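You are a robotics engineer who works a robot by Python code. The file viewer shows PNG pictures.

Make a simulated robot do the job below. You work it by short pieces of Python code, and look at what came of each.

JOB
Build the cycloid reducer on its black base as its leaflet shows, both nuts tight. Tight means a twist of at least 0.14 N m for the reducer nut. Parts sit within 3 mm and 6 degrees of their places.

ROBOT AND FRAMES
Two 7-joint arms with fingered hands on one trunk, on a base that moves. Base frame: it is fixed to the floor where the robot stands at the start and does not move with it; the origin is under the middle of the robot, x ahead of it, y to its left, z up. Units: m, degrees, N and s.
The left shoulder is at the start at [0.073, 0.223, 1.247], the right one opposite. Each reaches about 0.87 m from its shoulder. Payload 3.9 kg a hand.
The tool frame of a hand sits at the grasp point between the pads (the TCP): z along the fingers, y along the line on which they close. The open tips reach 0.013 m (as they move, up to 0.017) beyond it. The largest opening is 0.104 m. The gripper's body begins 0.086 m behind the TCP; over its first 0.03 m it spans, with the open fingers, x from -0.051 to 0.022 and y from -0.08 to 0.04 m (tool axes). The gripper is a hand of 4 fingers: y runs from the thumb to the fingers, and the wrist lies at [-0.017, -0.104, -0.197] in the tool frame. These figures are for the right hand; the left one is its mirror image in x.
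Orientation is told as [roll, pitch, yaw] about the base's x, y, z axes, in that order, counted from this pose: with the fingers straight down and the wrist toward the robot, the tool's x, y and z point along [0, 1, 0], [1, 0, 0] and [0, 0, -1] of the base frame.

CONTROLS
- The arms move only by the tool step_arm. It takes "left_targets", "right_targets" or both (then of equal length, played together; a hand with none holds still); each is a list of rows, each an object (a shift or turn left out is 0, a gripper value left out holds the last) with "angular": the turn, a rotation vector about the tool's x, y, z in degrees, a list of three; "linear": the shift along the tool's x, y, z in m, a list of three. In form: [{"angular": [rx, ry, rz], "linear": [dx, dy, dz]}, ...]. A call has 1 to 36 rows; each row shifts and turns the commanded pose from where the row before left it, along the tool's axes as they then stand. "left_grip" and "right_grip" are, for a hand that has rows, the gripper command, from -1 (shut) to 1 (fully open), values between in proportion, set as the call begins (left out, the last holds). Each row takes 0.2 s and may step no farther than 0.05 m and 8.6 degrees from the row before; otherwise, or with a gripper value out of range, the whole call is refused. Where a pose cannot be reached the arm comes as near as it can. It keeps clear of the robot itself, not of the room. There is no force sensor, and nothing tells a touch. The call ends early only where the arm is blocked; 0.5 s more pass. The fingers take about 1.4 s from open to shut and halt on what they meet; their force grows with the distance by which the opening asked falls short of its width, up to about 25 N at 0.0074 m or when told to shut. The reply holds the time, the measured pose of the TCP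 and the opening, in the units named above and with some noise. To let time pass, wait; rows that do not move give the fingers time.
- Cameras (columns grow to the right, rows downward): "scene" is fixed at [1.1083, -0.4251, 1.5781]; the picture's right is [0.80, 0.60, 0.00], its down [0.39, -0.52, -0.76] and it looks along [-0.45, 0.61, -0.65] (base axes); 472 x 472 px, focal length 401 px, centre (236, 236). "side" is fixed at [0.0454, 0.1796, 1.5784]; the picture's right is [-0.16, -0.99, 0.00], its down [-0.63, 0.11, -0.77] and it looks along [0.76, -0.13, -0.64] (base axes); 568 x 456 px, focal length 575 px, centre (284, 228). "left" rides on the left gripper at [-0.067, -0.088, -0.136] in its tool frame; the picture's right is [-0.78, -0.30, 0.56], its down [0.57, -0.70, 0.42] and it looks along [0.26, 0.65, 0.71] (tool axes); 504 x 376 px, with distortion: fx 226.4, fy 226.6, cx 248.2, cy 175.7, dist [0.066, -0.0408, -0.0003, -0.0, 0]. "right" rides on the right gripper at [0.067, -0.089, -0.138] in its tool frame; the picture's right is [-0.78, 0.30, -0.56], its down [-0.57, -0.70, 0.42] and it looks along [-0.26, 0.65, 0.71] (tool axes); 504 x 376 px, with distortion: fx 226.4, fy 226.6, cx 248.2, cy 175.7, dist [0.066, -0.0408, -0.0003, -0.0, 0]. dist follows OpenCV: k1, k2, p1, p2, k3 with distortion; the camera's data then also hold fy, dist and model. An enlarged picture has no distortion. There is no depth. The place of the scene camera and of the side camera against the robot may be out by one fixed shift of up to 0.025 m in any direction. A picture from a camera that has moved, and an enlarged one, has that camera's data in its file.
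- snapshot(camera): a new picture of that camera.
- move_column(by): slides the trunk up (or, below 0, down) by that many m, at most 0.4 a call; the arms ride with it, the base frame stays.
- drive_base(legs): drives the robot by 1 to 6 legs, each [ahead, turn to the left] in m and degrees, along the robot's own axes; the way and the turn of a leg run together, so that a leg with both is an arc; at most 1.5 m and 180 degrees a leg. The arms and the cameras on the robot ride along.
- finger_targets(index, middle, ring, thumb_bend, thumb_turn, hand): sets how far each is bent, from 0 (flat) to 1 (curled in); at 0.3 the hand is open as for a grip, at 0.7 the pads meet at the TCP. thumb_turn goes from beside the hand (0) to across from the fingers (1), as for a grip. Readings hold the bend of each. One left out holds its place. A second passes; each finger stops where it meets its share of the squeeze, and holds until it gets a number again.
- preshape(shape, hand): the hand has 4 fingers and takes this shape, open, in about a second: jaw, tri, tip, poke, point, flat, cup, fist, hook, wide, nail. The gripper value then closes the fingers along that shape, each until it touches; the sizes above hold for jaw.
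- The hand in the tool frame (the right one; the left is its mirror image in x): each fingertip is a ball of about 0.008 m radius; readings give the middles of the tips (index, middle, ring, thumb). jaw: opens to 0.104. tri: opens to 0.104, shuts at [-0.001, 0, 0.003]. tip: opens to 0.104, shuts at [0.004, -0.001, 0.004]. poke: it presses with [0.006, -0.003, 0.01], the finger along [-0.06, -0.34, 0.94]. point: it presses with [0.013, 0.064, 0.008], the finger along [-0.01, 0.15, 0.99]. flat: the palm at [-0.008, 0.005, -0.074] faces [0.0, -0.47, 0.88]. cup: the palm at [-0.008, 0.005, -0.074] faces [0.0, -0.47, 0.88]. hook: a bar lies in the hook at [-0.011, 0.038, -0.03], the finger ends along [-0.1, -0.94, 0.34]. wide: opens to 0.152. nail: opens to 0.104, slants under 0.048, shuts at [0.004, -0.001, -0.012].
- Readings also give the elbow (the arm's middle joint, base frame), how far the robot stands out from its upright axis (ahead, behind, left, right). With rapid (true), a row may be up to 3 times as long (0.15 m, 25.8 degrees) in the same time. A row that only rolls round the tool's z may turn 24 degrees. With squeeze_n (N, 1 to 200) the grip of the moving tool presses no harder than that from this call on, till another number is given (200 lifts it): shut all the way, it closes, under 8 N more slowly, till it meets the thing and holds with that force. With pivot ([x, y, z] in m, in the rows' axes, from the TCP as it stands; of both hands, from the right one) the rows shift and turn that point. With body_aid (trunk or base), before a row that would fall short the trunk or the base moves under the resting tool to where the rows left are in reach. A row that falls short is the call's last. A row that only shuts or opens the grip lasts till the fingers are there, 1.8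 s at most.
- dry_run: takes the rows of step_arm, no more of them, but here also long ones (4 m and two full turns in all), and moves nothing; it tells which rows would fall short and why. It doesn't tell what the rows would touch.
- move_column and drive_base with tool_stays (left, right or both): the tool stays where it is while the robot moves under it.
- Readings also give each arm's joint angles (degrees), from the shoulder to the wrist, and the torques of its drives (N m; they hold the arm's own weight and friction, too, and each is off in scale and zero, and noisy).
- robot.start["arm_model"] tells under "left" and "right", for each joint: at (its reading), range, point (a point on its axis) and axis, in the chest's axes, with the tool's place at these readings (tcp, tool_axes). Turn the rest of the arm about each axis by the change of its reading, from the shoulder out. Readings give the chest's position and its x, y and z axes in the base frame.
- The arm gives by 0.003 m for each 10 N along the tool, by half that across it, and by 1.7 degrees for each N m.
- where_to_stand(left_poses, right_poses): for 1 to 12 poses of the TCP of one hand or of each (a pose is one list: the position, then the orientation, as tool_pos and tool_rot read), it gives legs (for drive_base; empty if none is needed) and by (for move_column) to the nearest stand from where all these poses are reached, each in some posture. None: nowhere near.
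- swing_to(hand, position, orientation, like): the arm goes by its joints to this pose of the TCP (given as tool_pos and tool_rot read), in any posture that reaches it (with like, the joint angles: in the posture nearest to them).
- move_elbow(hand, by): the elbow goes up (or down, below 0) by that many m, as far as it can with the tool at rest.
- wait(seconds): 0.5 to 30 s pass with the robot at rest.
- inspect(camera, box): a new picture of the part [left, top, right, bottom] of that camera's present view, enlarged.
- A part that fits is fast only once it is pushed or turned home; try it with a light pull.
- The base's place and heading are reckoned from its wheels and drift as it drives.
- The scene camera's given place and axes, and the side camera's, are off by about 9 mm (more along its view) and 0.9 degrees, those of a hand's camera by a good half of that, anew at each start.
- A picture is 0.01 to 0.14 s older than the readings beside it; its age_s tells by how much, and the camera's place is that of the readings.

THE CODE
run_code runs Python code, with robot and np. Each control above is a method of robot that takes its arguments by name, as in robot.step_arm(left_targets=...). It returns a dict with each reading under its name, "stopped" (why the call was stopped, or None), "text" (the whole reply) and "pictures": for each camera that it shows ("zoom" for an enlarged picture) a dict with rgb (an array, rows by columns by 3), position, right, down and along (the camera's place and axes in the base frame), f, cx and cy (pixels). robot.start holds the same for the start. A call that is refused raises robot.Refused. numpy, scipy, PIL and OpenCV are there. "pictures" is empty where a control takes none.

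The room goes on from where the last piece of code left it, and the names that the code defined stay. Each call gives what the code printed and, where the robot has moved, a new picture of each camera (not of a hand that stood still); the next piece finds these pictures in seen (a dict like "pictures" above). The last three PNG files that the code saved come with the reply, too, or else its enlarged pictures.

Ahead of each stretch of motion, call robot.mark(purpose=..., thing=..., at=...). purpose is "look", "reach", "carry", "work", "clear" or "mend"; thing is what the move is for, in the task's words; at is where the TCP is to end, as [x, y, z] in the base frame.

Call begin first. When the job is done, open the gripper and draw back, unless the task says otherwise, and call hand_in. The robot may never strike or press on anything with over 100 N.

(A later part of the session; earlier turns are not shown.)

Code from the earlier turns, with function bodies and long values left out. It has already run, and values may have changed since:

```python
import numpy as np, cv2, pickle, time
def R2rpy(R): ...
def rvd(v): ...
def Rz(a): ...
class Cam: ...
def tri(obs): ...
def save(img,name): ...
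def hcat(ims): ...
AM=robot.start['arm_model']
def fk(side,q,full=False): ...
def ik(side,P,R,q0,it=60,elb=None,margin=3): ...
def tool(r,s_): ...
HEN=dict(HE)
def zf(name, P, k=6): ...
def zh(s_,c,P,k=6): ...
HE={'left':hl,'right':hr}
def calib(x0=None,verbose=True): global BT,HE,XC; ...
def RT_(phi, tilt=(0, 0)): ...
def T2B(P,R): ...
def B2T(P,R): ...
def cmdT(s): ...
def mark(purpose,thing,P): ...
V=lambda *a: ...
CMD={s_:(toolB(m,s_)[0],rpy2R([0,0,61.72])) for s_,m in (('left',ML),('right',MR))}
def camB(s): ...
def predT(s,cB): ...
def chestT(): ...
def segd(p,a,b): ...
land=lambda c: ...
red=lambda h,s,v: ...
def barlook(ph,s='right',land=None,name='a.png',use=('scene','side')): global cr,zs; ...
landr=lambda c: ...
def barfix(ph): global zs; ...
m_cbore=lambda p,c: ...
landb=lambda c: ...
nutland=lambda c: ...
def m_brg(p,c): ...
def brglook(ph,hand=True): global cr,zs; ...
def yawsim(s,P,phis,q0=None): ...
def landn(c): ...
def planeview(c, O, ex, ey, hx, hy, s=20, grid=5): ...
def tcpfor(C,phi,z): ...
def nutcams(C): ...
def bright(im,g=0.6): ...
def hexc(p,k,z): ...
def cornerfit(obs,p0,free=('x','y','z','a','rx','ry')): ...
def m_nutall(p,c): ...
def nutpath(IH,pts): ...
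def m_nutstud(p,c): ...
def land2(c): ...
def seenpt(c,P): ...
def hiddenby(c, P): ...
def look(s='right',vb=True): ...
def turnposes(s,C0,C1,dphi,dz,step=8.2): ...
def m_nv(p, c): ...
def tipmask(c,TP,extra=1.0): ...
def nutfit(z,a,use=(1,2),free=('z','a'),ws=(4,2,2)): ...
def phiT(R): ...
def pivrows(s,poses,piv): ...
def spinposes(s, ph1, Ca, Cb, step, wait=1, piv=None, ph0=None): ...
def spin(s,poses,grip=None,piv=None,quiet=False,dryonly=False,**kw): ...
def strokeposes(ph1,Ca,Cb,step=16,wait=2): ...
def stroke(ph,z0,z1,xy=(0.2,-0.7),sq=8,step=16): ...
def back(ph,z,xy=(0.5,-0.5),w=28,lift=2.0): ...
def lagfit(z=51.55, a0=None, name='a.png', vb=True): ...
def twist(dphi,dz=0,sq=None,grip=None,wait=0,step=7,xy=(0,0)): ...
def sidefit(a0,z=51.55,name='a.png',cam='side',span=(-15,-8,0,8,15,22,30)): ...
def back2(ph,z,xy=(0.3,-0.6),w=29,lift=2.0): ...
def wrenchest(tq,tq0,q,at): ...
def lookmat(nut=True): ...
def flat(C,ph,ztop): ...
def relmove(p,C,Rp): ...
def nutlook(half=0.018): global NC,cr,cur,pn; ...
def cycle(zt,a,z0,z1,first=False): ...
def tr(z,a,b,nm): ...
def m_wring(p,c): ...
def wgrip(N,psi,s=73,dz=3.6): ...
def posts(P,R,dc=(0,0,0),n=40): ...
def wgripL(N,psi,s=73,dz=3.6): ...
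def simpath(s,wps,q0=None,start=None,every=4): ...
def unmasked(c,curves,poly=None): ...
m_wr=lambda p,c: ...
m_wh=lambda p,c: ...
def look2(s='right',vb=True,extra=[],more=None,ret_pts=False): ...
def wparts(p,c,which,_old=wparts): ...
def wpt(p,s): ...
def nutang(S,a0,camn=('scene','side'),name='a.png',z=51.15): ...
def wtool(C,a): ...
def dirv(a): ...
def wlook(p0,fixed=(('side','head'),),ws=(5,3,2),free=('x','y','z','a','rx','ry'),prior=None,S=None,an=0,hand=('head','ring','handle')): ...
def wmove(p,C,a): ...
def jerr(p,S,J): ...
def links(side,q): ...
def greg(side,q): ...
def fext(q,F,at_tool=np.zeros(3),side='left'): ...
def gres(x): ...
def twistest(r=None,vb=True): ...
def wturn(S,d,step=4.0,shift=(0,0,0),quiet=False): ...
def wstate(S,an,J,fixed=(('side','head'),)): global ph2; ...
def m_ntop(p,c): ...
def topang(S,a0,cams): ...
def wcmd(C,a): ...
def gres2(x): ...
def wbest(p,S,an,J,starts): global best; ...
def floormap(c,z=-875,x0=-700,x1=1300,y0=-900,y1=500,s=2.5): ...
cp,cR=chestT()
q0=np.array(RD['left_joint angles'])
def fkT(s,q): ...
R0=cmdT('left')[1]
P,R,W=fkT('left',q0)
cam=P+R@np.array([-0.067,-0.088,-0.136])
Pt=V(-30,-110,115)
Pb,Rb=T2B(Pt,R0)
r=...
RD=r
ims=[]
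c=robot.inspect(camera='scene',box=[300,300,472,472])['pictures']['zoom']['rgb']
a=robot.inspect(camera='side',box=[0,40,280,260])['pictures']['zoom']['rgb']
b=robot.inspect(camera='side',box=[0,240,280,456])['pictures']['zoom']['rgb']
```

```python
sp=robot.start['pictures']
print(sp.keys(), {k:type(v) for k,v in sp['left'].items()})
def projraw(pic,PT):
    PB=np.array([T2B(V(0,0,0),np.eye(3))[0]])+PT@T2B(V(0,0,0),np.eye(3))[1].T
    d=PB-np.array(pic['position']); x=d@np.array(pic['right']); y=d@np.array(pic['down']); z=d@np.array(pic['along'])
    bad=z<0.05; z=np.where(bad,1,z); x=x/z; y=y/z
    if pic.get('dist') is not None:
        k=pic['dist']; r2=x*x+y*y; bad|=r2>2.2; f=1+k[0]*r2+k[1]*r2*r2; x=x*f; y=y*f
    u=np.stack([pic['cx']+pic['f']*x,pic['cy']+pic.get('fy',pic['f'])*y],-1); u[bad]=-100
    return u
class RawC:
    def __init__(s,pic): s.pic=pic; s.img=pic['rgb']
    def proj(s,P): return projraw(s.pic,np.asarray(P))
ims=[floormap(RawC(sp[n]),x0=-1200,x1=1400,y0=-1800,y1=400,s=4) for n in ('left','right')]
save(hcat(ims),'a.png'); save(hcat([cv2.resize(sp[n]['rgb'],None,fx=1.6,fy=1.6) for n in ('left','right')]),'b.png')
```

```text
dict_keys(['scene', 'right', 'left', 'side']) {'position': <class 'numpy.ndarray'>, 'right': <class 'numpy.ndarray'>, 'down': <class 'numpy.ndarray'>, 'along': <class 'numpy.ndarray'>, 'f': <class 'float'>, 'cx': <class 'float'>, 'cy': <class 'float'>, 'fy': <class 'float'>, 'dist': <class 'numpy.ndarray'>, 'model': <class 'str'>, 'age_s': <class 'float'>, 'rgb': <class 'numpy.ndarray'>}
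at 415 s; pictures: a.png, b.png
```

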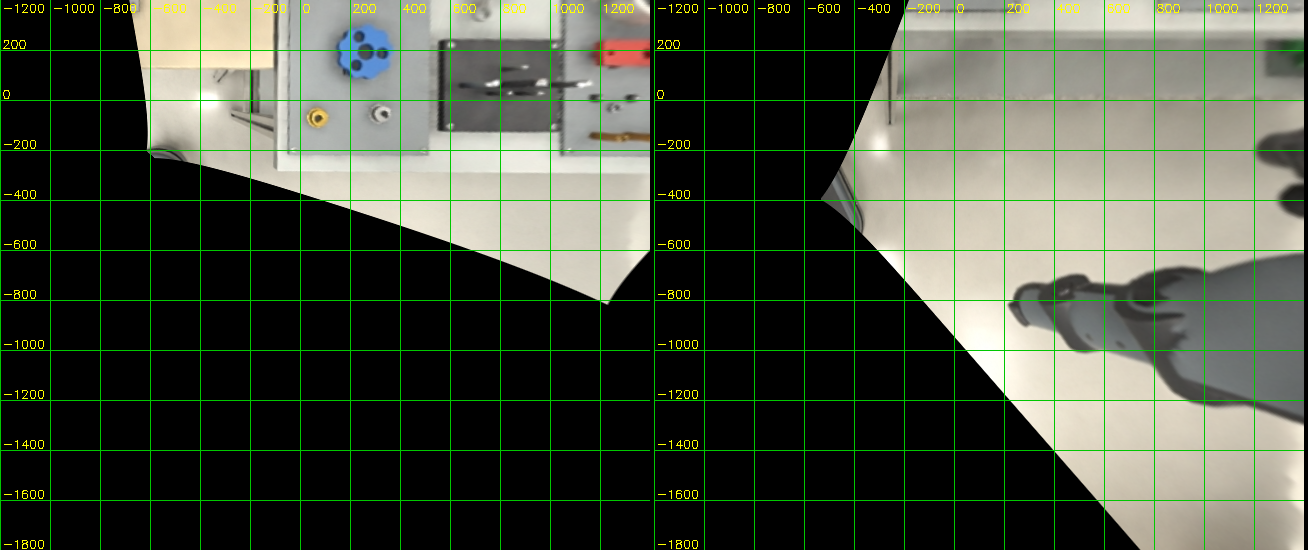

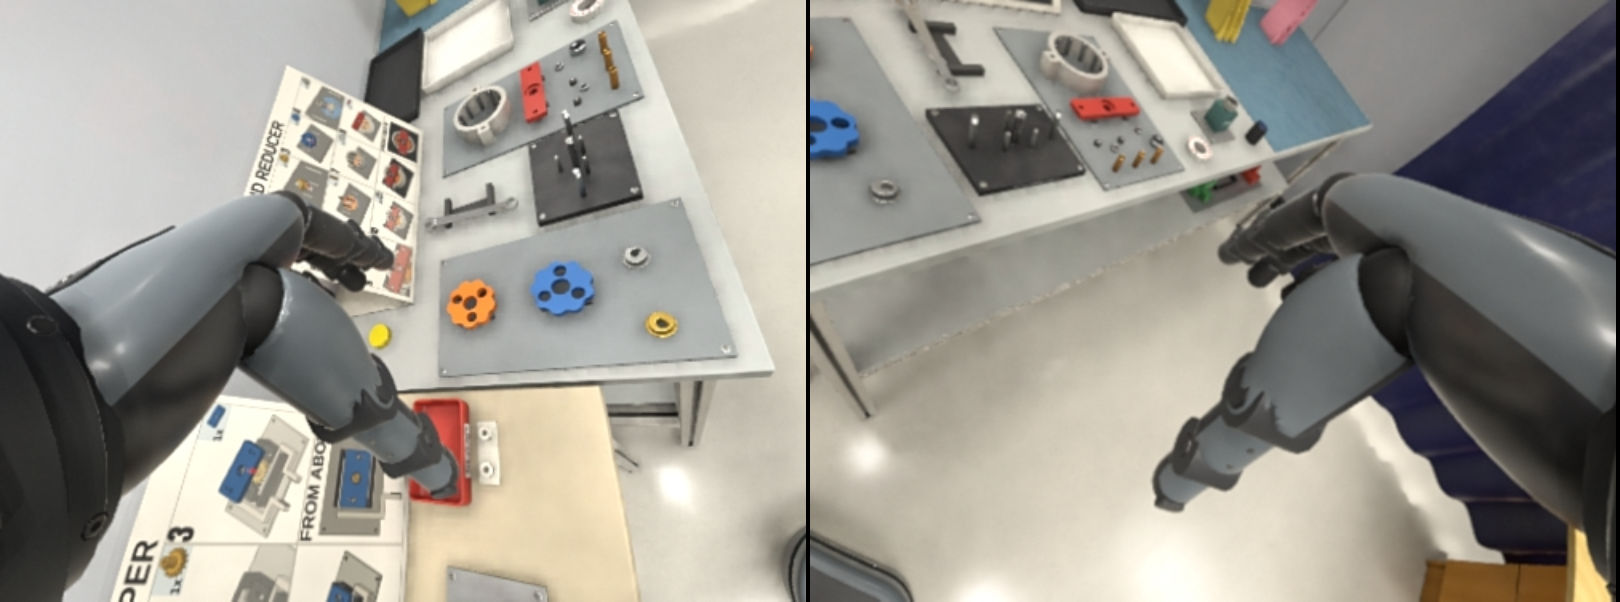

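```python
mark('mend','find the dropped wrench',cmdT('left')[0]+V(-15,-400,0))
r=robot.drive_base(legs=[[-0.4,0]])
print(r['stopped']); print(r['text'][:1500]); RD=r
pics={n:robot.snapshot(camera=n)['pictures'][n] for n in ('left','right')}
save(cv2.resize(pics['left']['rgb'],None,fx=2.5,fy=2.5,interpolation=cv2.INTER_CUBIC),'a.png')
save(cv2.resize(pics['right']['rgb'],None,fx=2.5,fy=2.5,interpolation=cv2.INTER_CUBIC),'b.png')
```

```text
None
time: 417.9
left_tool_pos: [0.4898, -0.3205, 0.9895]
left_tool_rot: [0.1, 0.1, -25.9]
left_width: 0.0402
left_shape: tri
left_bend: [0.55, 0.54, 0.95, 0.54, 1.0]
left_fingertips: [[-0.0097, 0.0274, 0.0039], [0.0113, 0.0278, 0.0039], [0.0298, -0.0067, -0.0537], [-0.0006, -0.0284, 0.0029]]
left_joint angles: [40.5, 67.6, -49.3, 140.0, 82.2, -58.3, -14.1]
left_joint torques: [14.01, 4.91, 8.36, 2.56, -0.67, 0.45, -0.03]
left_elbow: [0.0458, -0.2663, 1.1784]
right_tool_pos: [0.8574, -0.3676, 0.9768]
right_tool_rot: [0.0, -0.1, 84.0]
right_width: 0.0344
right_shape: nail
right_bend: [0.68, 0.93, 0.95, 0.49, 1.0]
right_fingertips: [[0.0094, 0.0241, -0.0113], [-0.0109, -0.0025, -0.0455], [-0.0301, -0.0067, -0.0532], [0.0003, -0.0256, -0.0127]]
right_joint angles: [92.5, 99.9, -120.0, 127.9, 55.6, -23.6, 44.5]
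right_joint torques: [14.29, 1.91, 10.15, -1.02, -0.64, 0.36, 0.09]
right_elbow: [0.8548, -0.7848, 1.3402]
trunk travel left (down, up): [-0.699, 0.241]
robot x, y, heading: [0.3502, -0.6868, 61.5]
stands out: [0.582, 0.235, 0.53, 0.569]
chest position: [0.3492, -0.687, 1.2462]
chest axes: [[0.4733, 0.8809, -0.002], [-0.8809, 0.4733, 0.0001], [0.001, 0.0017, 1.0]]
at 418 s; pictures: scene, right, left, side, a.png, b.png
```

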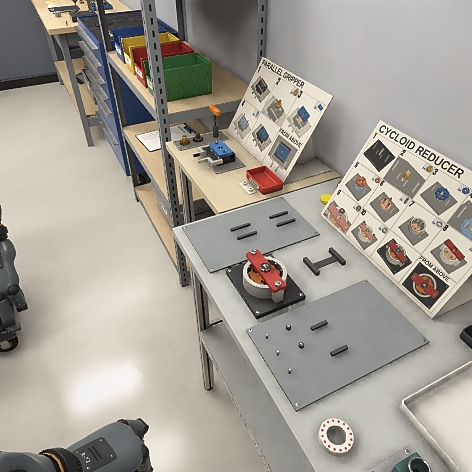

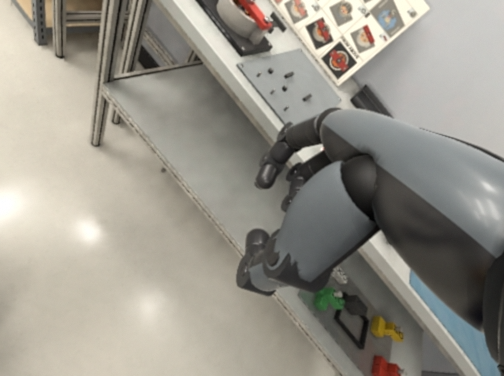

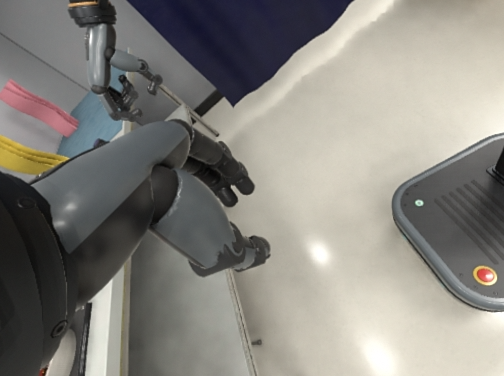

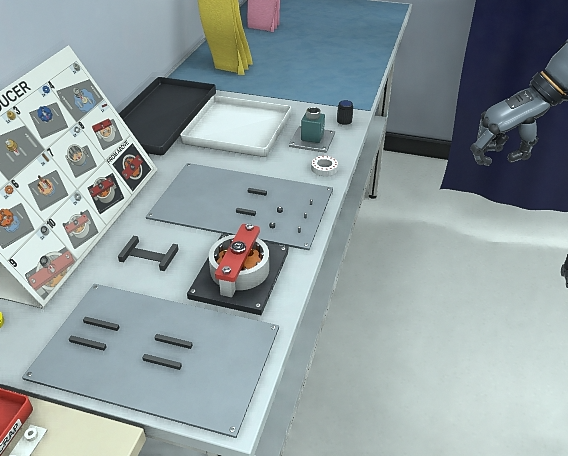

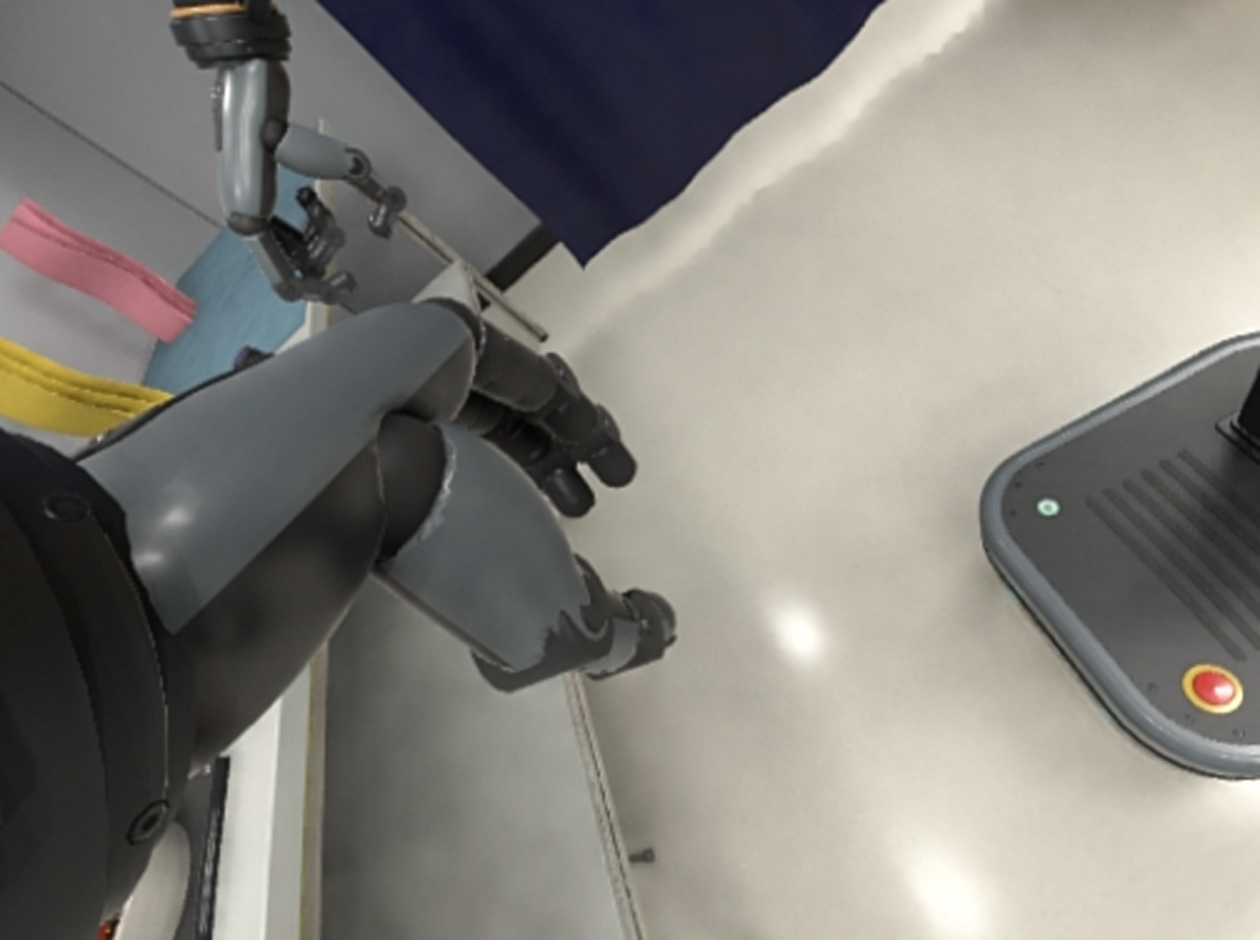

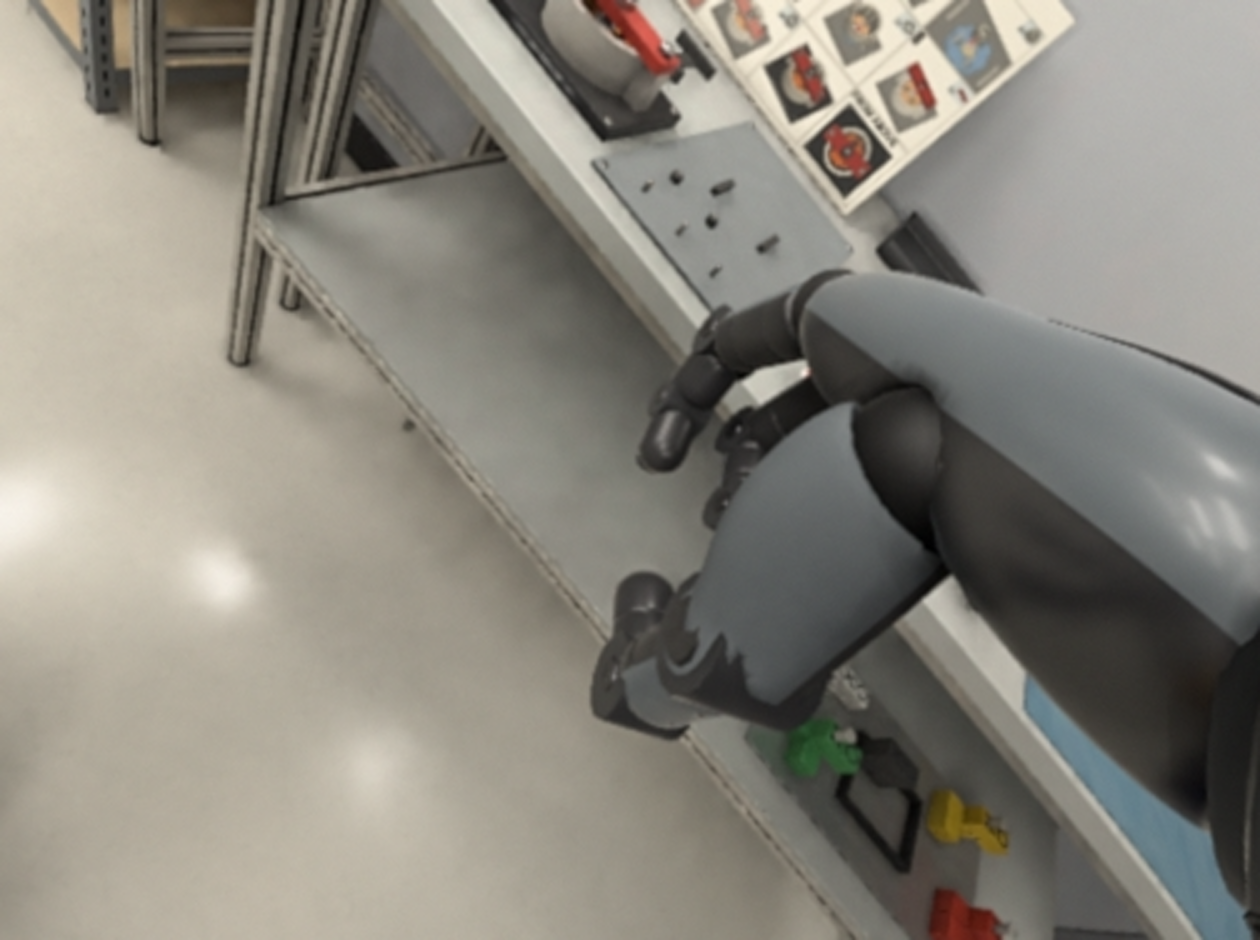

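```python
zl=robot.inspect(camera='left',box=[222,316,292,370])['pictures']['zoom']
zr=robot.inspect(camera='right',box=[128,143,198,197])['pictures']['zoom']
save(hcat([bright(cv2.resize(z['rgb'],None,fx=1.8,fy=1.8),0.8) for z in (zl,zr)]),'a.png')
print(zl['rgb'].shape,zl['f'],zl['cx'],zl['cy'],zl['position'],zr['position'])
```

```text
(376, 504, 3) 1647.4 189.5 -1000.9 [ 0.382  -0.3423  1.1268] [ 0.7809 -0.4491  1.1138]
at 418 s; pictures: a.png
```

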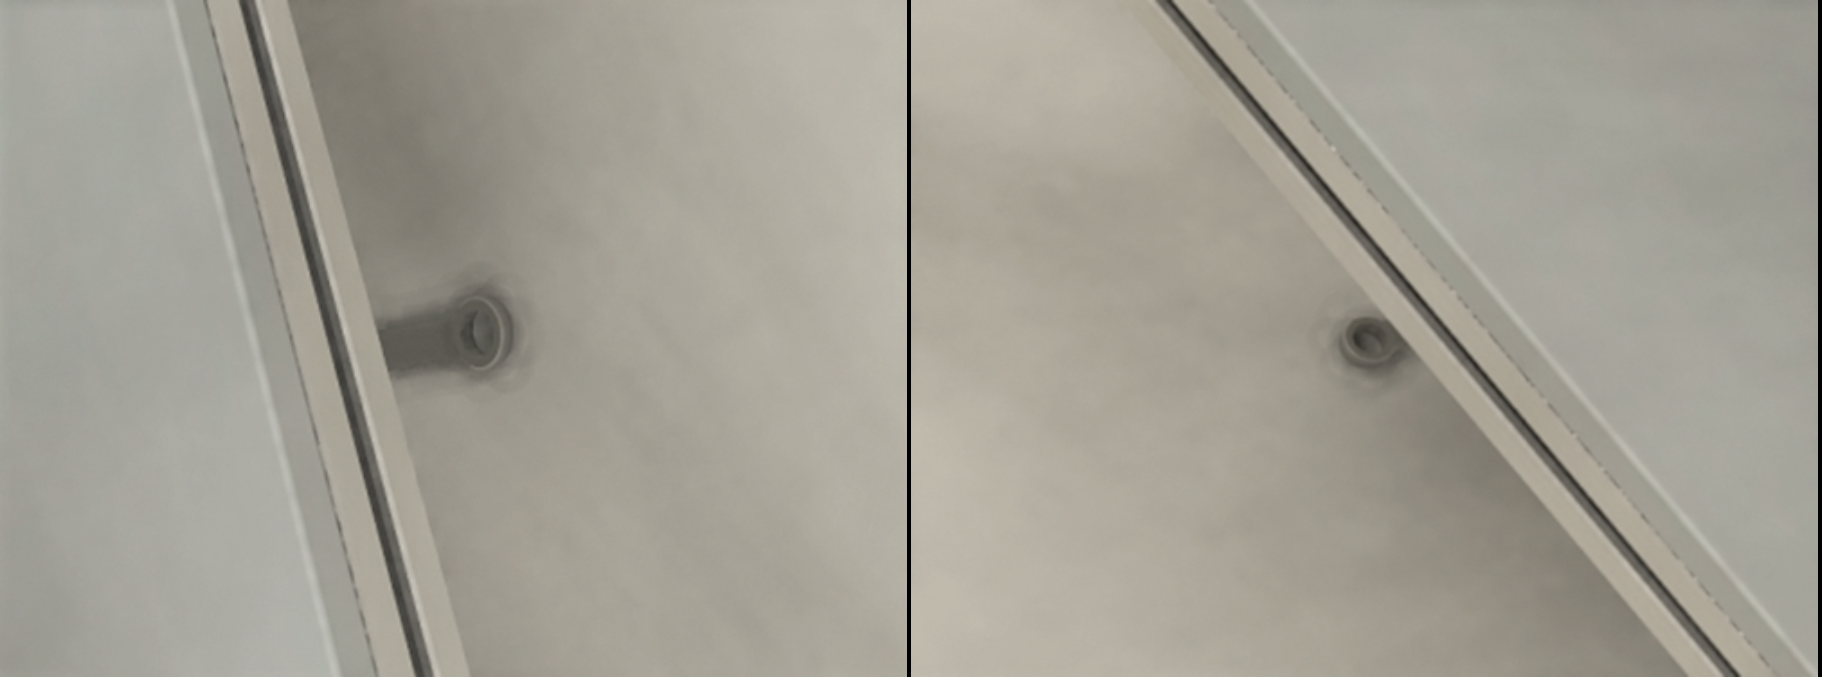

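```python
CMD['left']=tool(RD,'left') if False else CMD['left']
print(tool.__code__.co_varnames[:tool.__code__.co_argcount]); print(BT); print(HE,HEN)
cL=predT('left',camB('left')); cR_=predT('right',camB('right'))
print(np.round(cL.pos*1000),np.round(cR_.pos*1000), cL.img.shape, cL.f)
ZL=Cam.of(zl).at(cL.pos,cL.R); ZR=Cam.of(zr).at(cR_.pos,cR_.R)
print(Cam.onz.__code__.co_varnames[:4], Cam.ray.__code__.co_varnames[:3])
uL=np.array([484,333])/1.8; uR=np.array([1369-911,340])/1.8
print(tri([(ZL,uL),(ZR,uR)]))
print(ZL.onz(uL,-0.868)*1000,ZR.onz(uR,-0.868)*1000, ZL.onz(np.array([385,348])/1.8,-0.870)*1000)
save(cL.img,'a.png')
```

```text
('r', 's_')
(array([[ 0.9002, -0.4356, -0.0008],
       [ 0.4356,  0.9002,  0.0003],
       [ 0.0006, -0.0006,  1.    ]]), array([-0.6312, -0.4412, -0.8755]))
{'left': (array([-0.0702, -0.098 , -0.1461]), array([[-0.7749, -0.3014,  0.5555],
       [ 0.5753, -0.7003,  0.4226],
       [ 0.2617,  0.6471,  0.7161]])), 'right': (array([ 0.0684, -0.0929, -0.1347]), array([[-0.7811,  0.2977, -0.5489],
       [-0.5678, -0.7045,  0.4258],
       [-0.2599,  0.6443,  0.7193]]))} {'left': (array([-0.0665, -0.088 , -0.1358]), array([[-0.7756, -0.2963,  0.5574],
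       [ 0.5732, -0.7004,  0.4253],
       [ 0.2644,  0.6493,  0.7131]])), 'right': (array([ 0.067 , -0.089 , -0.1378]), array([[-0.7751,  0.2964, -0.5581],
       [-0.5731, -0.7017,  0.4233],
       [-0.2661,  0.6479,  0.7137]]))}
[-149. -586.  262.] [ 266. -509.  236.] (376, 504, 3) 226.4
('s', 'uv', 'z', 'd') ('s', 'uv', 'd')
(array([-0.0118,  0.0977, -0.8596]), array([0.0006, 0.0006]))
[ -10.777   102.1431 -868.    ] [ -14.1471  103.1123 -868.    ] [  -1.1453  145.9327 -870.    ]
at 418 s; pictures: a.png
```

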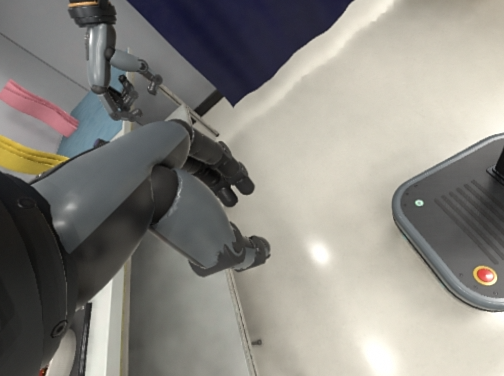

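```python
z1=robot.inspect(camera='right',box=[70,55,190,160])['pictures']['zoom']; Z1=Cam.of(z1).at(cR_.pos,cR_.R)
Z2=zf('scene',V(-270,-90,-620),4)
save(hcat([bright(cv2.resize(Z1.img,None,fx=2,fy=2),0.9),bright(cv2.resize(Z2.img,None,fx=2,fy=2),0.9)]),'a.png')
print(Z1.img.shape,Z2.img.shape)
```

```text
(376, 504, 3) (472, 472, 3)
at 418 s; pictures: a.png
```

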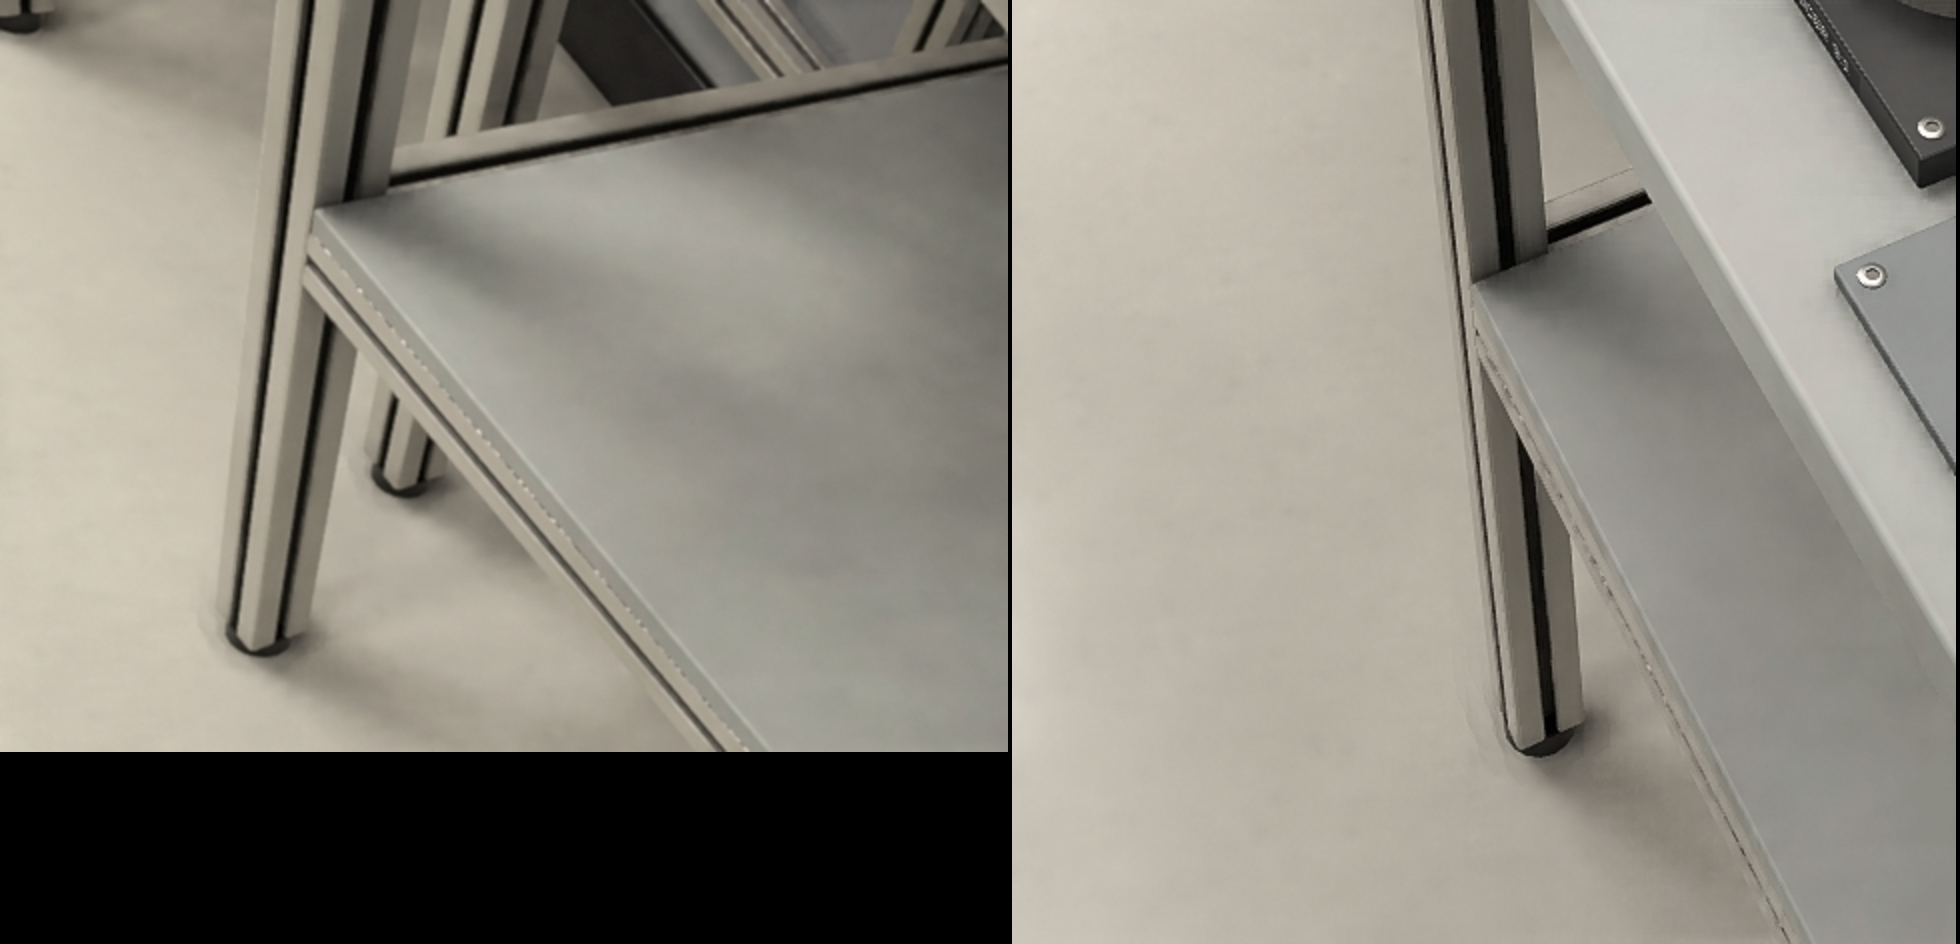

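```python
def t2(a,b): 
    P,e=tri([(Z1,np.array(a)/2.),(Z2,(np.array(b)-[1012,0])/2.)]); return np.round(P*1000),np.round(e*1000,1)
print('shelf top corner',t2((316,209),(1474,284)))
print('rail bottom',t2((304,286),(1481,365)))
print('leg bottom corner',t2((252,650),(1521,751)))
print('leg foot on floor',Z1.onz(np.array([252,650])/2.,-0.863)*1000,Z2.onz(np.array([1521-1012,751])/2.,-0.863)*1000)
# shelf edge from the left cam
def ony(c,uv,y):
    d=c.ray(np.array(uv,float)); return c.pos+d*(y-c.pos[1])/d[1]
for y in (-0.090,-0.100):
    print(y,'top',ony(ZL,np.array([338,677])/1.8,y)*1000,'bottom',ony(ZL,np.array([468,677])/1.8,y)*1000)
    print(y,'top',ony(Z1,np.array([316,209])/2,y)*1000,'bottom',ony(Z1,np.array([304,286])/2,y)*1000)
    print(y,'top',ony(Z2,np.array([1474-1012,284])/2,y)*1000)
```

```text
shelf top corner (array([-259.,  -89., -455.]), array([2.3, 2.3]))
rail bottom (array([-255.,  -91., -506.]), array([4.1, 4.1]))
leg bottom corner (array([-263.,  -88., -860.]), array([3., 3.]))
leg foot on floor [-267.8695  -85.4783 -863.    ] [-261.2867  -87.7715 -863.    ]
-0.09 top [-107.8191  -90.     -452.0142] bottom [-115.1042  -90.     -503.2656]
-0.09 top [-259.4311  -90.     -452.2323] bottom [-260.3324  -90.     -506.1983]
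-0.09 top [-251.7596  -90.     -449.104 ]
-0.1 top [-108.6525 -100.     -437.6243] bottom [-115.7908 -100.     -487.8427]
-0.1 top [-246.882  -100.     -435.8126] bottom [-247.7617 -100.     -488.4909]
-0.1 top [-220.3738 -100.     -404.4202]
at 418 s; pictures: none, as the robot has not moved
```

```python
PL=B2T(*tool(RD,'left'))[0]; print(np.round(PL*1000))
mark('mend','dropped wrench',PL+V(0,0,-690))
r=robot.move_column(by=-0.4); print(r['stopped'])
r=robot.move_column(by=-0.29); print(r['stopped']); print(r['text'][:1400]); RD=r
for s in ('left','right'): CMD[s]=tool(RD,s)
cL=predT('left',camB('left')); cR_=predT('right',camB('right'))
WM=V(5,176,-871)
ZR=zh('right',cR_,WM,6); ZL=zh('left',cL,WM,6)
save(hcat([bright(cv2.resize(z.img,None,fx=1.8,fy=1.8),0.7) for z in (ZL,ZR)]),'a.png')
```

```text
[ -51. -516.  114.]
None
None
time: 427.4
left_tool_pos: [0.4893, -0.3239, 0.3027]
left_tool_rot: [0.2, 0.1, -26.0]
left_width: 0.0402
left_shape: tri
left_bend: [0.55, 0.54, 0.95, 0.54, 1.0]
left_fingertips: [[-0.0097, 0.0274, 0.0039], [0.0113, 0.0278, 0.0039], [0.0298, -0.0067, -0.0537], [-0.0006, -0.0284, 0.0029]]
left_joint angles: [40.4, 67.6, -49.5, 139.9, 82.0, -58.1, -14.3]
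left_joint torques: [12.78, 4.67, 7.84, 2.33, -0.92, 0.57, -0.01]
left_elbow: [0.0502, -0.2686, 0.4915]
right_tool_pos: [0.8568, -0.3683, 0.2883]
right_tool_rot: [0.0, -0.2, 83.9]
right_width: 0.0344
right_shape: nail
right_bend: [0.68, 0.93, 0.95, 0.49, 1.0]
right_fingertips: [[0.0094, 0.0241, -0.0113], [-0.0109, -0.0025, -0.0455], [-0.0301, -0.0067, -0.0532], [0.0003, -0.0256, -0.0127]]
right_joint angles: [92.5, 99.5, -120.4, 127.7, 54.7, -23.3, 45.4]
right_joint torques: [13.11, 1.59, 10.29, -1.3, -0.76, 0.48, 0.13]
right_elbow: [0.8511, -0.7867, 0.6528]
trunk travel left (down, up): [-0.009, 0.931]
robot x, y, heading: [0.3502, -0.6868, 61.5]
stands out: [0.581, 0.235, 0.53, 0.568]
chest position: [0.3487, -0.6888, 0.56]
chest axes: [[0.4744, 0.8803, -0.0002], [-0.8803, 0.4744, 0.0001], [0.0002, 0.0001, 1.0]]
at 427 s; pictures: scene, right, left, side, a.png
```

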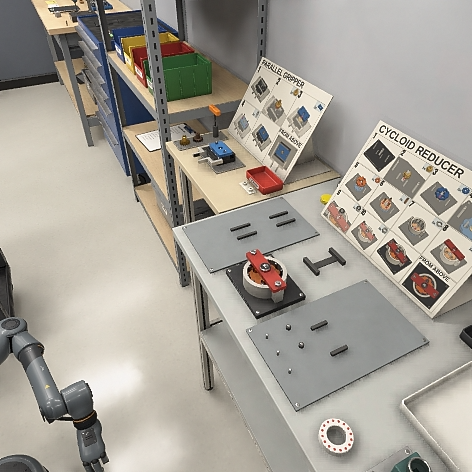

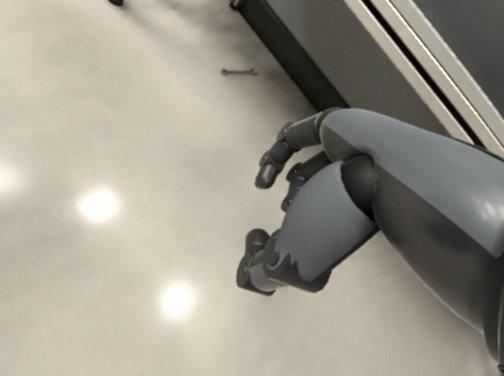

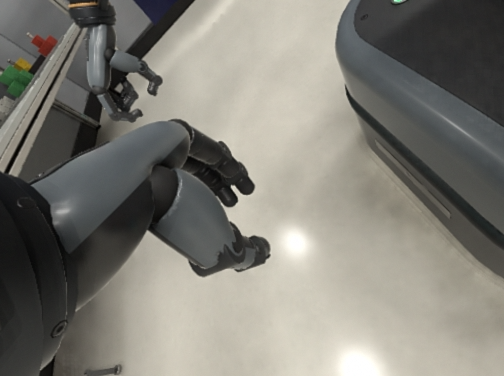

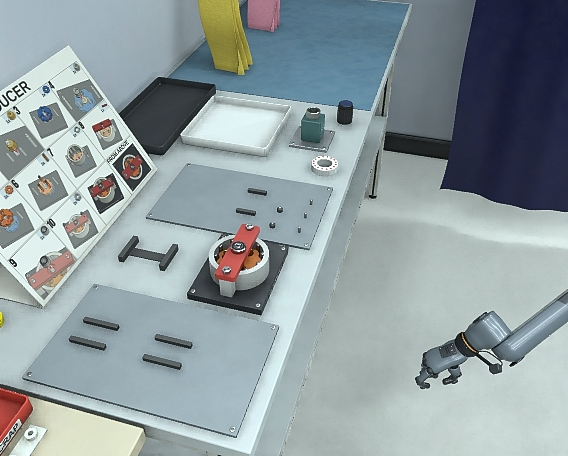

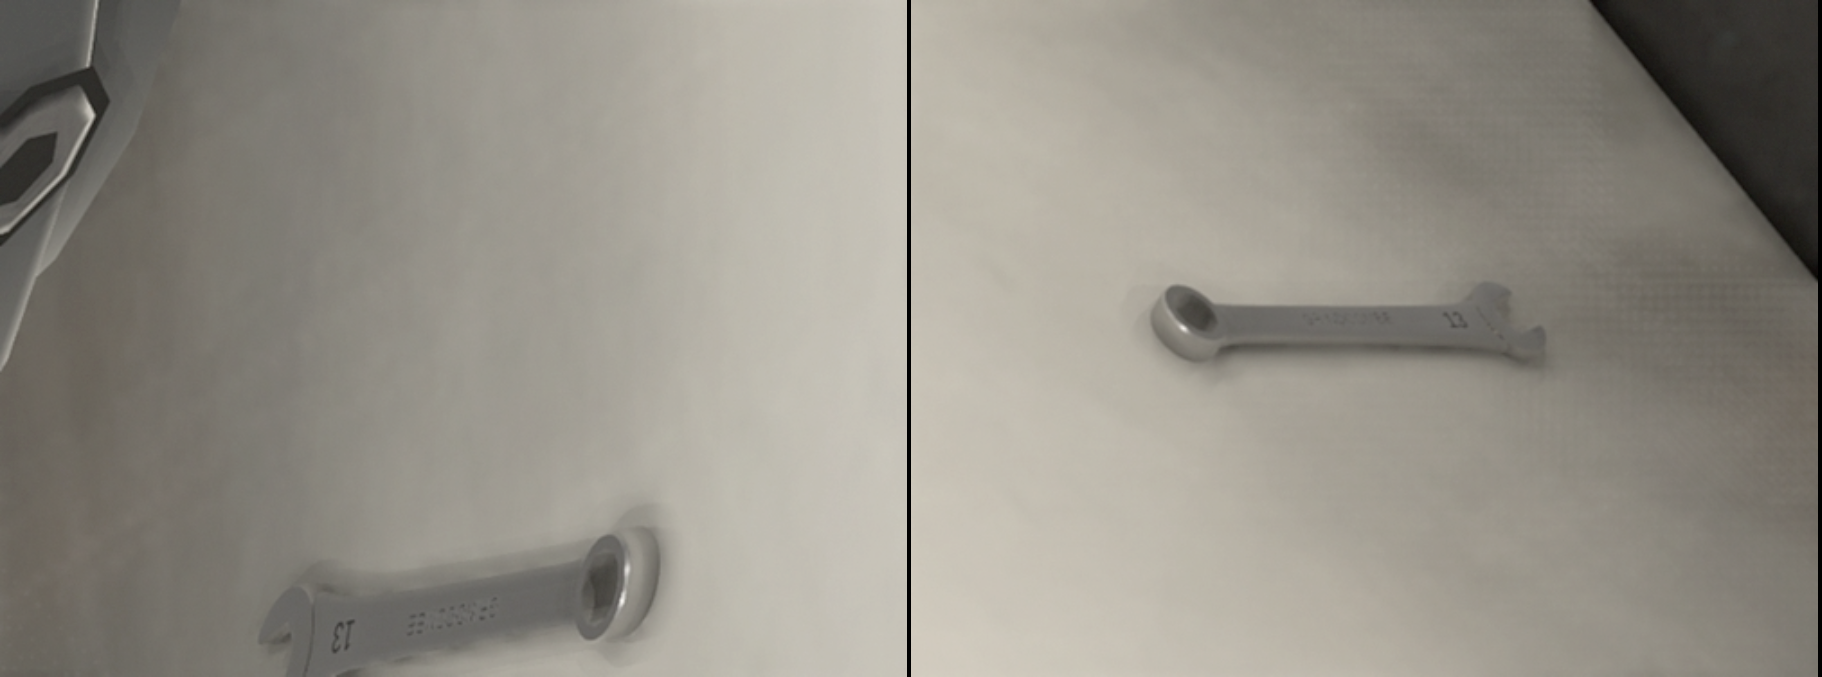

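```python
ring=tri([(ZL,np.array([602,587])/1.8),(ZR,np.array([1190-911,311])/1.8)]); print(ring)
zf_=-0.8755
print(ZR.onz(np.array([1190-911,311])/1.8,zf_+0.0096)*1000,ZL.onz(np.array([602,587])/1.8,zf_+0.0096)*1000)
def flatmap(c,ctr,z,half=0.11,px=700):
    xs=np.linspace(-half,half,px); X,Y=np.meshgrid(ctr[0]+xs,ctr[1]-xs)
    u=c.proj(np.stack([X,Y,np.full_like(X,z)],-1).reshape(-1,3)).reshape(px,px,2).astype(np.float32)
    return cv2.remap(c.img,u[...,0],u[...,1],cv2.INTER_CUBIC)
def stretch(im,lo=1,hi=99):
    a,b=np.percentile(im[im.sum(2)>0],[lo,hi]); return np.clip((im.astype(float)-a)/(b-a)*255,0,255).astype(np.uint8)
save(hcat([stretch(flatmap(z,WM,zf_+0.005),0.05) for z in (ZL,ZR)]),'a.png')
```

```text
(array([-0.0133,  0.1015, -0.8644]), array([0.0018, 0.0018]))
[ -13.2094  100.5585 -865.9   ] [ -12.4678  107.2016 -865.9   ]
at 427 s; pictures: a.png
```

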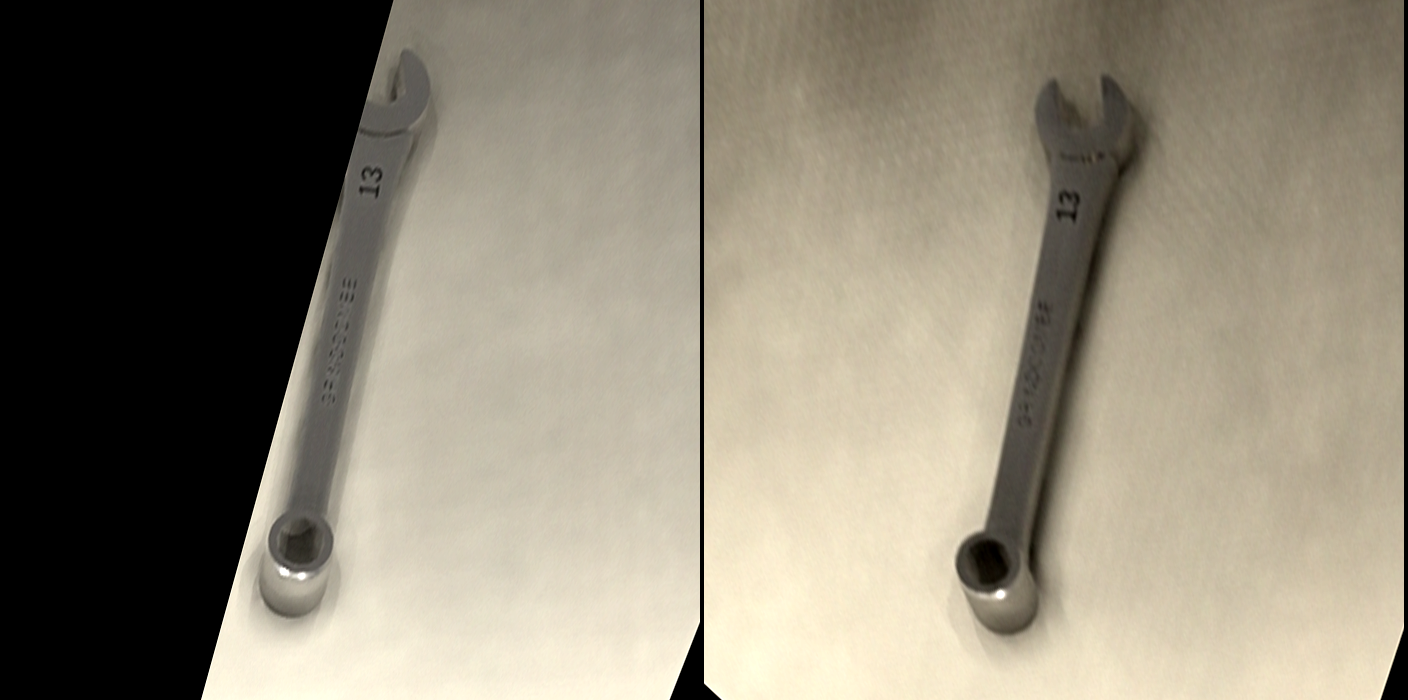

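```python
PR,RR=cmdT('right'); tp=np.array(RD['right_fingertips'])@RR.T+PR; mid=(tp[0]+tp[3])/2
a=zh('left',cL,mid,6); b=zh('right',cR_,mid,4); c=zf('side',mid,6)
save(hcat([bright(cv2.resize(z.img,None,fx=1.25,fy=1.25),0.7) for z in (a,b,c)]),'a.png')
print(np.round(tp*1000,1))
print([ (k,globals()[k]) for k in ('NAIL','TIP','TIPS') if k in globals()])
print(robot.start['arm_model']['right'])
```

```text
[[ 284.4 -380.2 -573.2]
 [ 313.2 -401.6 -541.5]
 [ 333.  -400.2 -534.5]
 [ 308.3 -424.7 -575.8]]
[]
{'at': [62.9, 76.76, -30.2, 125.01, -104.7, 93.63, -121.66], 'range': [[-66.0, 170.0], [-23.0, 147.0], [-147.0, 147.0], [2.0, 144.0], [-164.0, 164.0], [-115.0, 115.0], [-172.0, 172.0]], 'point': [[0.0698, -0.1536, 0.0001], [0.0881, -0.2198, 0.0108], [0.1272, -0.2972, 0.0137], [0.2417, -0.4655, 0.0347], [0.3075, -0.3875, 0.0836], [0.3537, -0.1583, 0.1369], [0.3868, -0.1583, 0.093]], 'axis': [[0.0, -0.9554, 0.2955], [-0.4555, -0.263, -0.8505], [0.4508, -0.892, 0.0344], [-0.4344, -0.1855, 0.8814], [0.38, 0.8495, 0.3661], [-0.6797, 0.5249, -0.5123], [0.602, 0.0002, -0.7985]], 'slides': [False, False, False, False, False, False, False], 'tcp': [0.4582, -0.1415, -0.0596], 'tool_axes': [[-0.0002, 1.0, 0.0001], [1.0, 0.0002, 0.0003], [0.0003, 0.0001, -1.0]]}
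at 427 s; pictures: a.png
```

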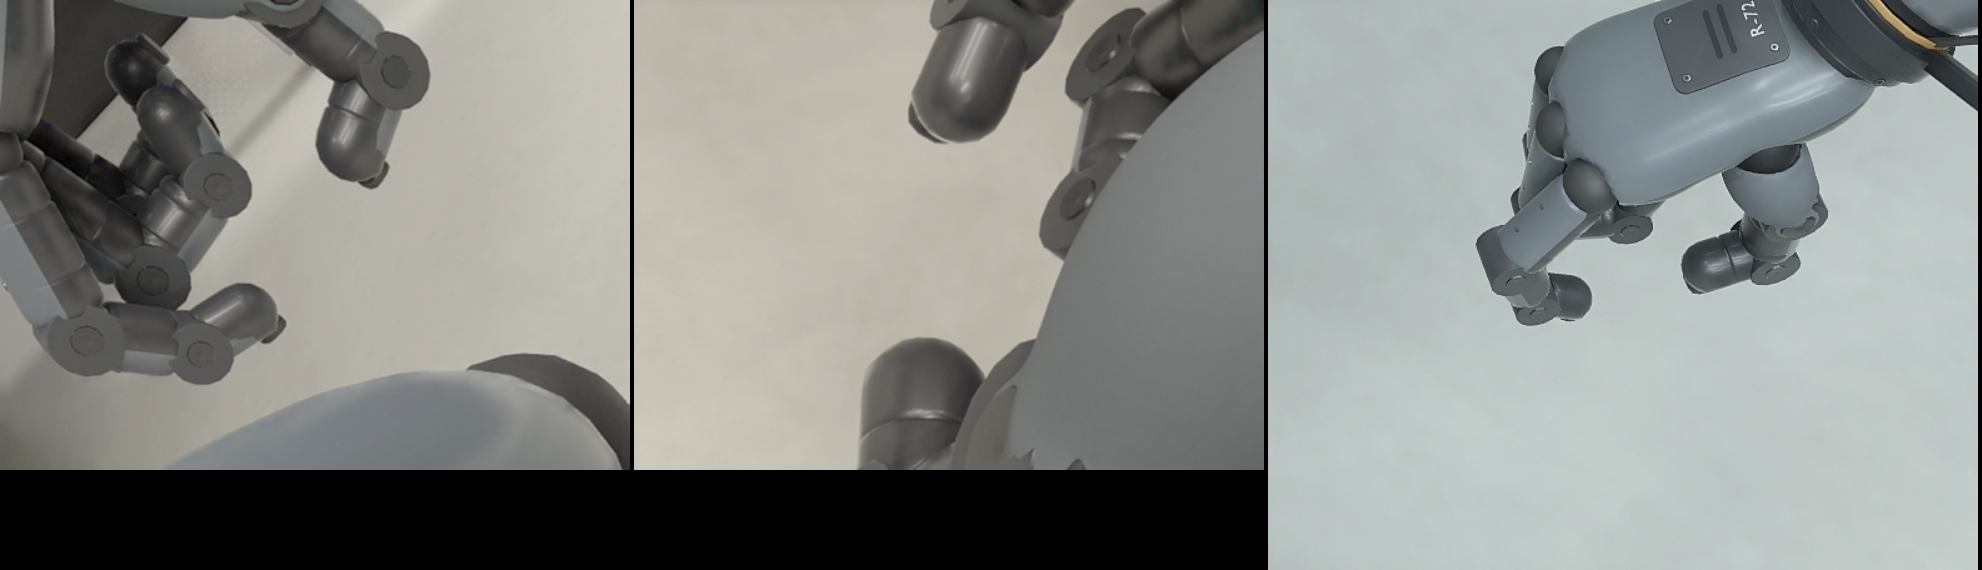

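```python
FZ=-0.8755
def chestAt(x,y,hd,z=0.56): return np.array([x/1000,y/1000,FZ+z]),Rz(hd)
def armpts(s,q,ch):
    P,R,pts,axs=fk(s,q,True); cp,cR=ch; return cR@P+cp,cR@R,pts@cR.T+cp,axs@cR.T
def boxd(p,lo,hi): return np.linalg.norm(np.maximum(0,np.maximum(lo-p,p-hi)),axis=-1)
OBST=[(V(-290,-89,-505),V(1400,450,-450)),(V(-345,-130,-75),V(1400,450,-14)),(V(-305,-90,-876),V(-258,-45,-14))]
def caps(s,q,ch):
    P,R,W,A=armpts(s,q,ch); sg=1 if s=='right' else -1
    return [('sh',W[0],W[1],0.075),('up',W[1],W[3],0.058),('el',W[3],W[4],0.058),('fo',W[4],W[5],0.045),('wr',W[5],W[6],0.055),('ha',W[6],P+R@np.array([-0.012*sg,0,-0.08]),0.045)]
def clear(s,q,ch,vb=False):
    out={}
    for n,a,b,r_ in caps(s,q,ch):
        pts=a+(b-a)*np.linspace(0,1,15)[:,None]
        out[n]=round((min(boxd(pts,lo,hi).min() for lo,hi in OBST)-r_)*1000)
    return out
rng=np.random.default_rng(0)
def solutions(s,P,R,ch,n=40):
    cp,cR=ch; rg=np.array(AM[s]['range']); out=[]
    for i in range(n):
        q0=rg[:,0]+(rg[:,1]-rg[:,0])*(0.15+0.7*rng.random(7))
        q,e=ik(s,cR.T@(P-cp),cR.T@R,q0)
        if e<3e-4: out.append(q)
    return out
print(RT_(0),RT_(90))
WA=80.0; WMID=np.array([-0.0133,0.1015,FZ])+dirv(WA)*0.080
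print(WMID)
for s in ('left','right'):
  for tau in (0,15):
    phi=WA-90 if s=='left' else WA+90
    R=rvd(np.cross([0,0,1],-dirv(WA))*tau)@RT_(phi)
    for by in (-400,-360,-320):
        ch=chestAt(0,by,87.5); so=solutions(s,WMID,R,ch,25)
        if not so: print(s,tau,by,'none'); continue
        so.sort(key=lambda q:-min(clear(s,q,ch).values())); q=so[0]; W=armpts(s,q,ch)[2]
        print(s,tau,by,len(so),np.round(q).astype(int).tolist(),clear(s,q,ch),'elbow',np.round((W[3]-[0,0,FZ])*1000).astype(int),'wrist',np.round((W[5]-[0,0,FZ])*1000).astype(int))
```

```text
[[ 0.0319  0.9966  0.0755]
 [ 0.9993 -0.0331  0.0145]
 [ 0.0169  0.075  -0.997 ]] [[-0.9993  0.0331 -0.0145]
 [ 0.0319  0.9966  0.0755]
 [ 0.0169  0.075  -0.997 ]]
[ 0.0006  0.1803 -0.8755]
left 0 -400 none
left 0 -360 18 [34, -3, -7, 45, 46, -75, -94] {'sh': 109, 'up': -30, 'el': -21, 'fo': 45, 'wr': 127, 'ha': 178} elbow [-171  -96  334] wrist [-113  218  188]
left 0 -320 19 [22, -8, -5, 61, 38, -80, -92] {'sh': 73, 'up': -10, 'el': 11, 'fo': 65, 'wr': 127, 'ha': 178} elbow [-164 -109  304] wrist [-113  218  188]
left 15 -400 21 [30, 0, -12, 51, 51, -64, -102] {'sh': 149, 'up': 17, 'el': 11, 'fo': 52, 'wr': 129, 'ha': 179} elbow [-188 -148  324] wrist [-122  169  186]
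left 15 -360 15 [19, -6, -6, 64, 40, -70, -102] {'sh': 113, 'up': 36, 'el': 36, 'fo': 70, 'wr': 129, 'ha': 179} elbow [-173 -159  298] wrist [-122  169  186]
left 15 -320 16 [11, -14, 0, 74, 29, -75, -106] {'sh': 77, 'up': 36, 'el': 45, 'fo': 75, 'wr': 129, 'ha': 179} elbow [-142 -165  290] wrist [-122  169  187]
right 0 -400 17 [44, -10, 5, 30, 37, -59, -83] {'sh': 200, 'up': -23, 'el': -36, 'fo': 21, 'wr': 128, 'ha': 179} elbow [ 157 -124  368] wrist [121 175 188]
right 0 -360 18 [26, -7, -12, 55, 41, -64, -72] {'sh': 169, 'up': 21, 'el': 19, 'fo': 60, 'wr': 128, 'ha': 179} elbow [ 180 -147  314] wrist [121 175 188]
right 0 -320 17 [16, -9, -12, 67, 34, -68, -71] {'sh': 139, 'up': 32, 'el': 39, 'fo': 74, 'wr': 128, 'ha': 179} elbow [ 172 -155  293] wrist [121 175 188]
right 15 -400 18 [27, -8, 8, 40, -140, 50, 74] {'sh': 203, 'up': 52, 'el': 46, 'fo': 84, 'wr': 130, 'ha': 180} elbow [ 185 -184  315] wrist [112 127 186]
right 15 -360 16 [16, -20, 22, 57, -157, 59, 68] {'sh': 171, 'up': 68, 'el': 62, 'fo': 93, 'wr': 130, 'ha': 180} elbow [ 138 -198  301] wrist [113 127 186]
right 15 -320 22 [5, -8, -19, 78, 29, -56, -76] {'sh': 140, 'up': 73, 'el': 70, 'fo': 87, 'wr': 130, 'ha': 180} elbow [ 178 -204  278] wrist [113 127 186]
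at 427 s; pictures: none, as the robot has not moved
```

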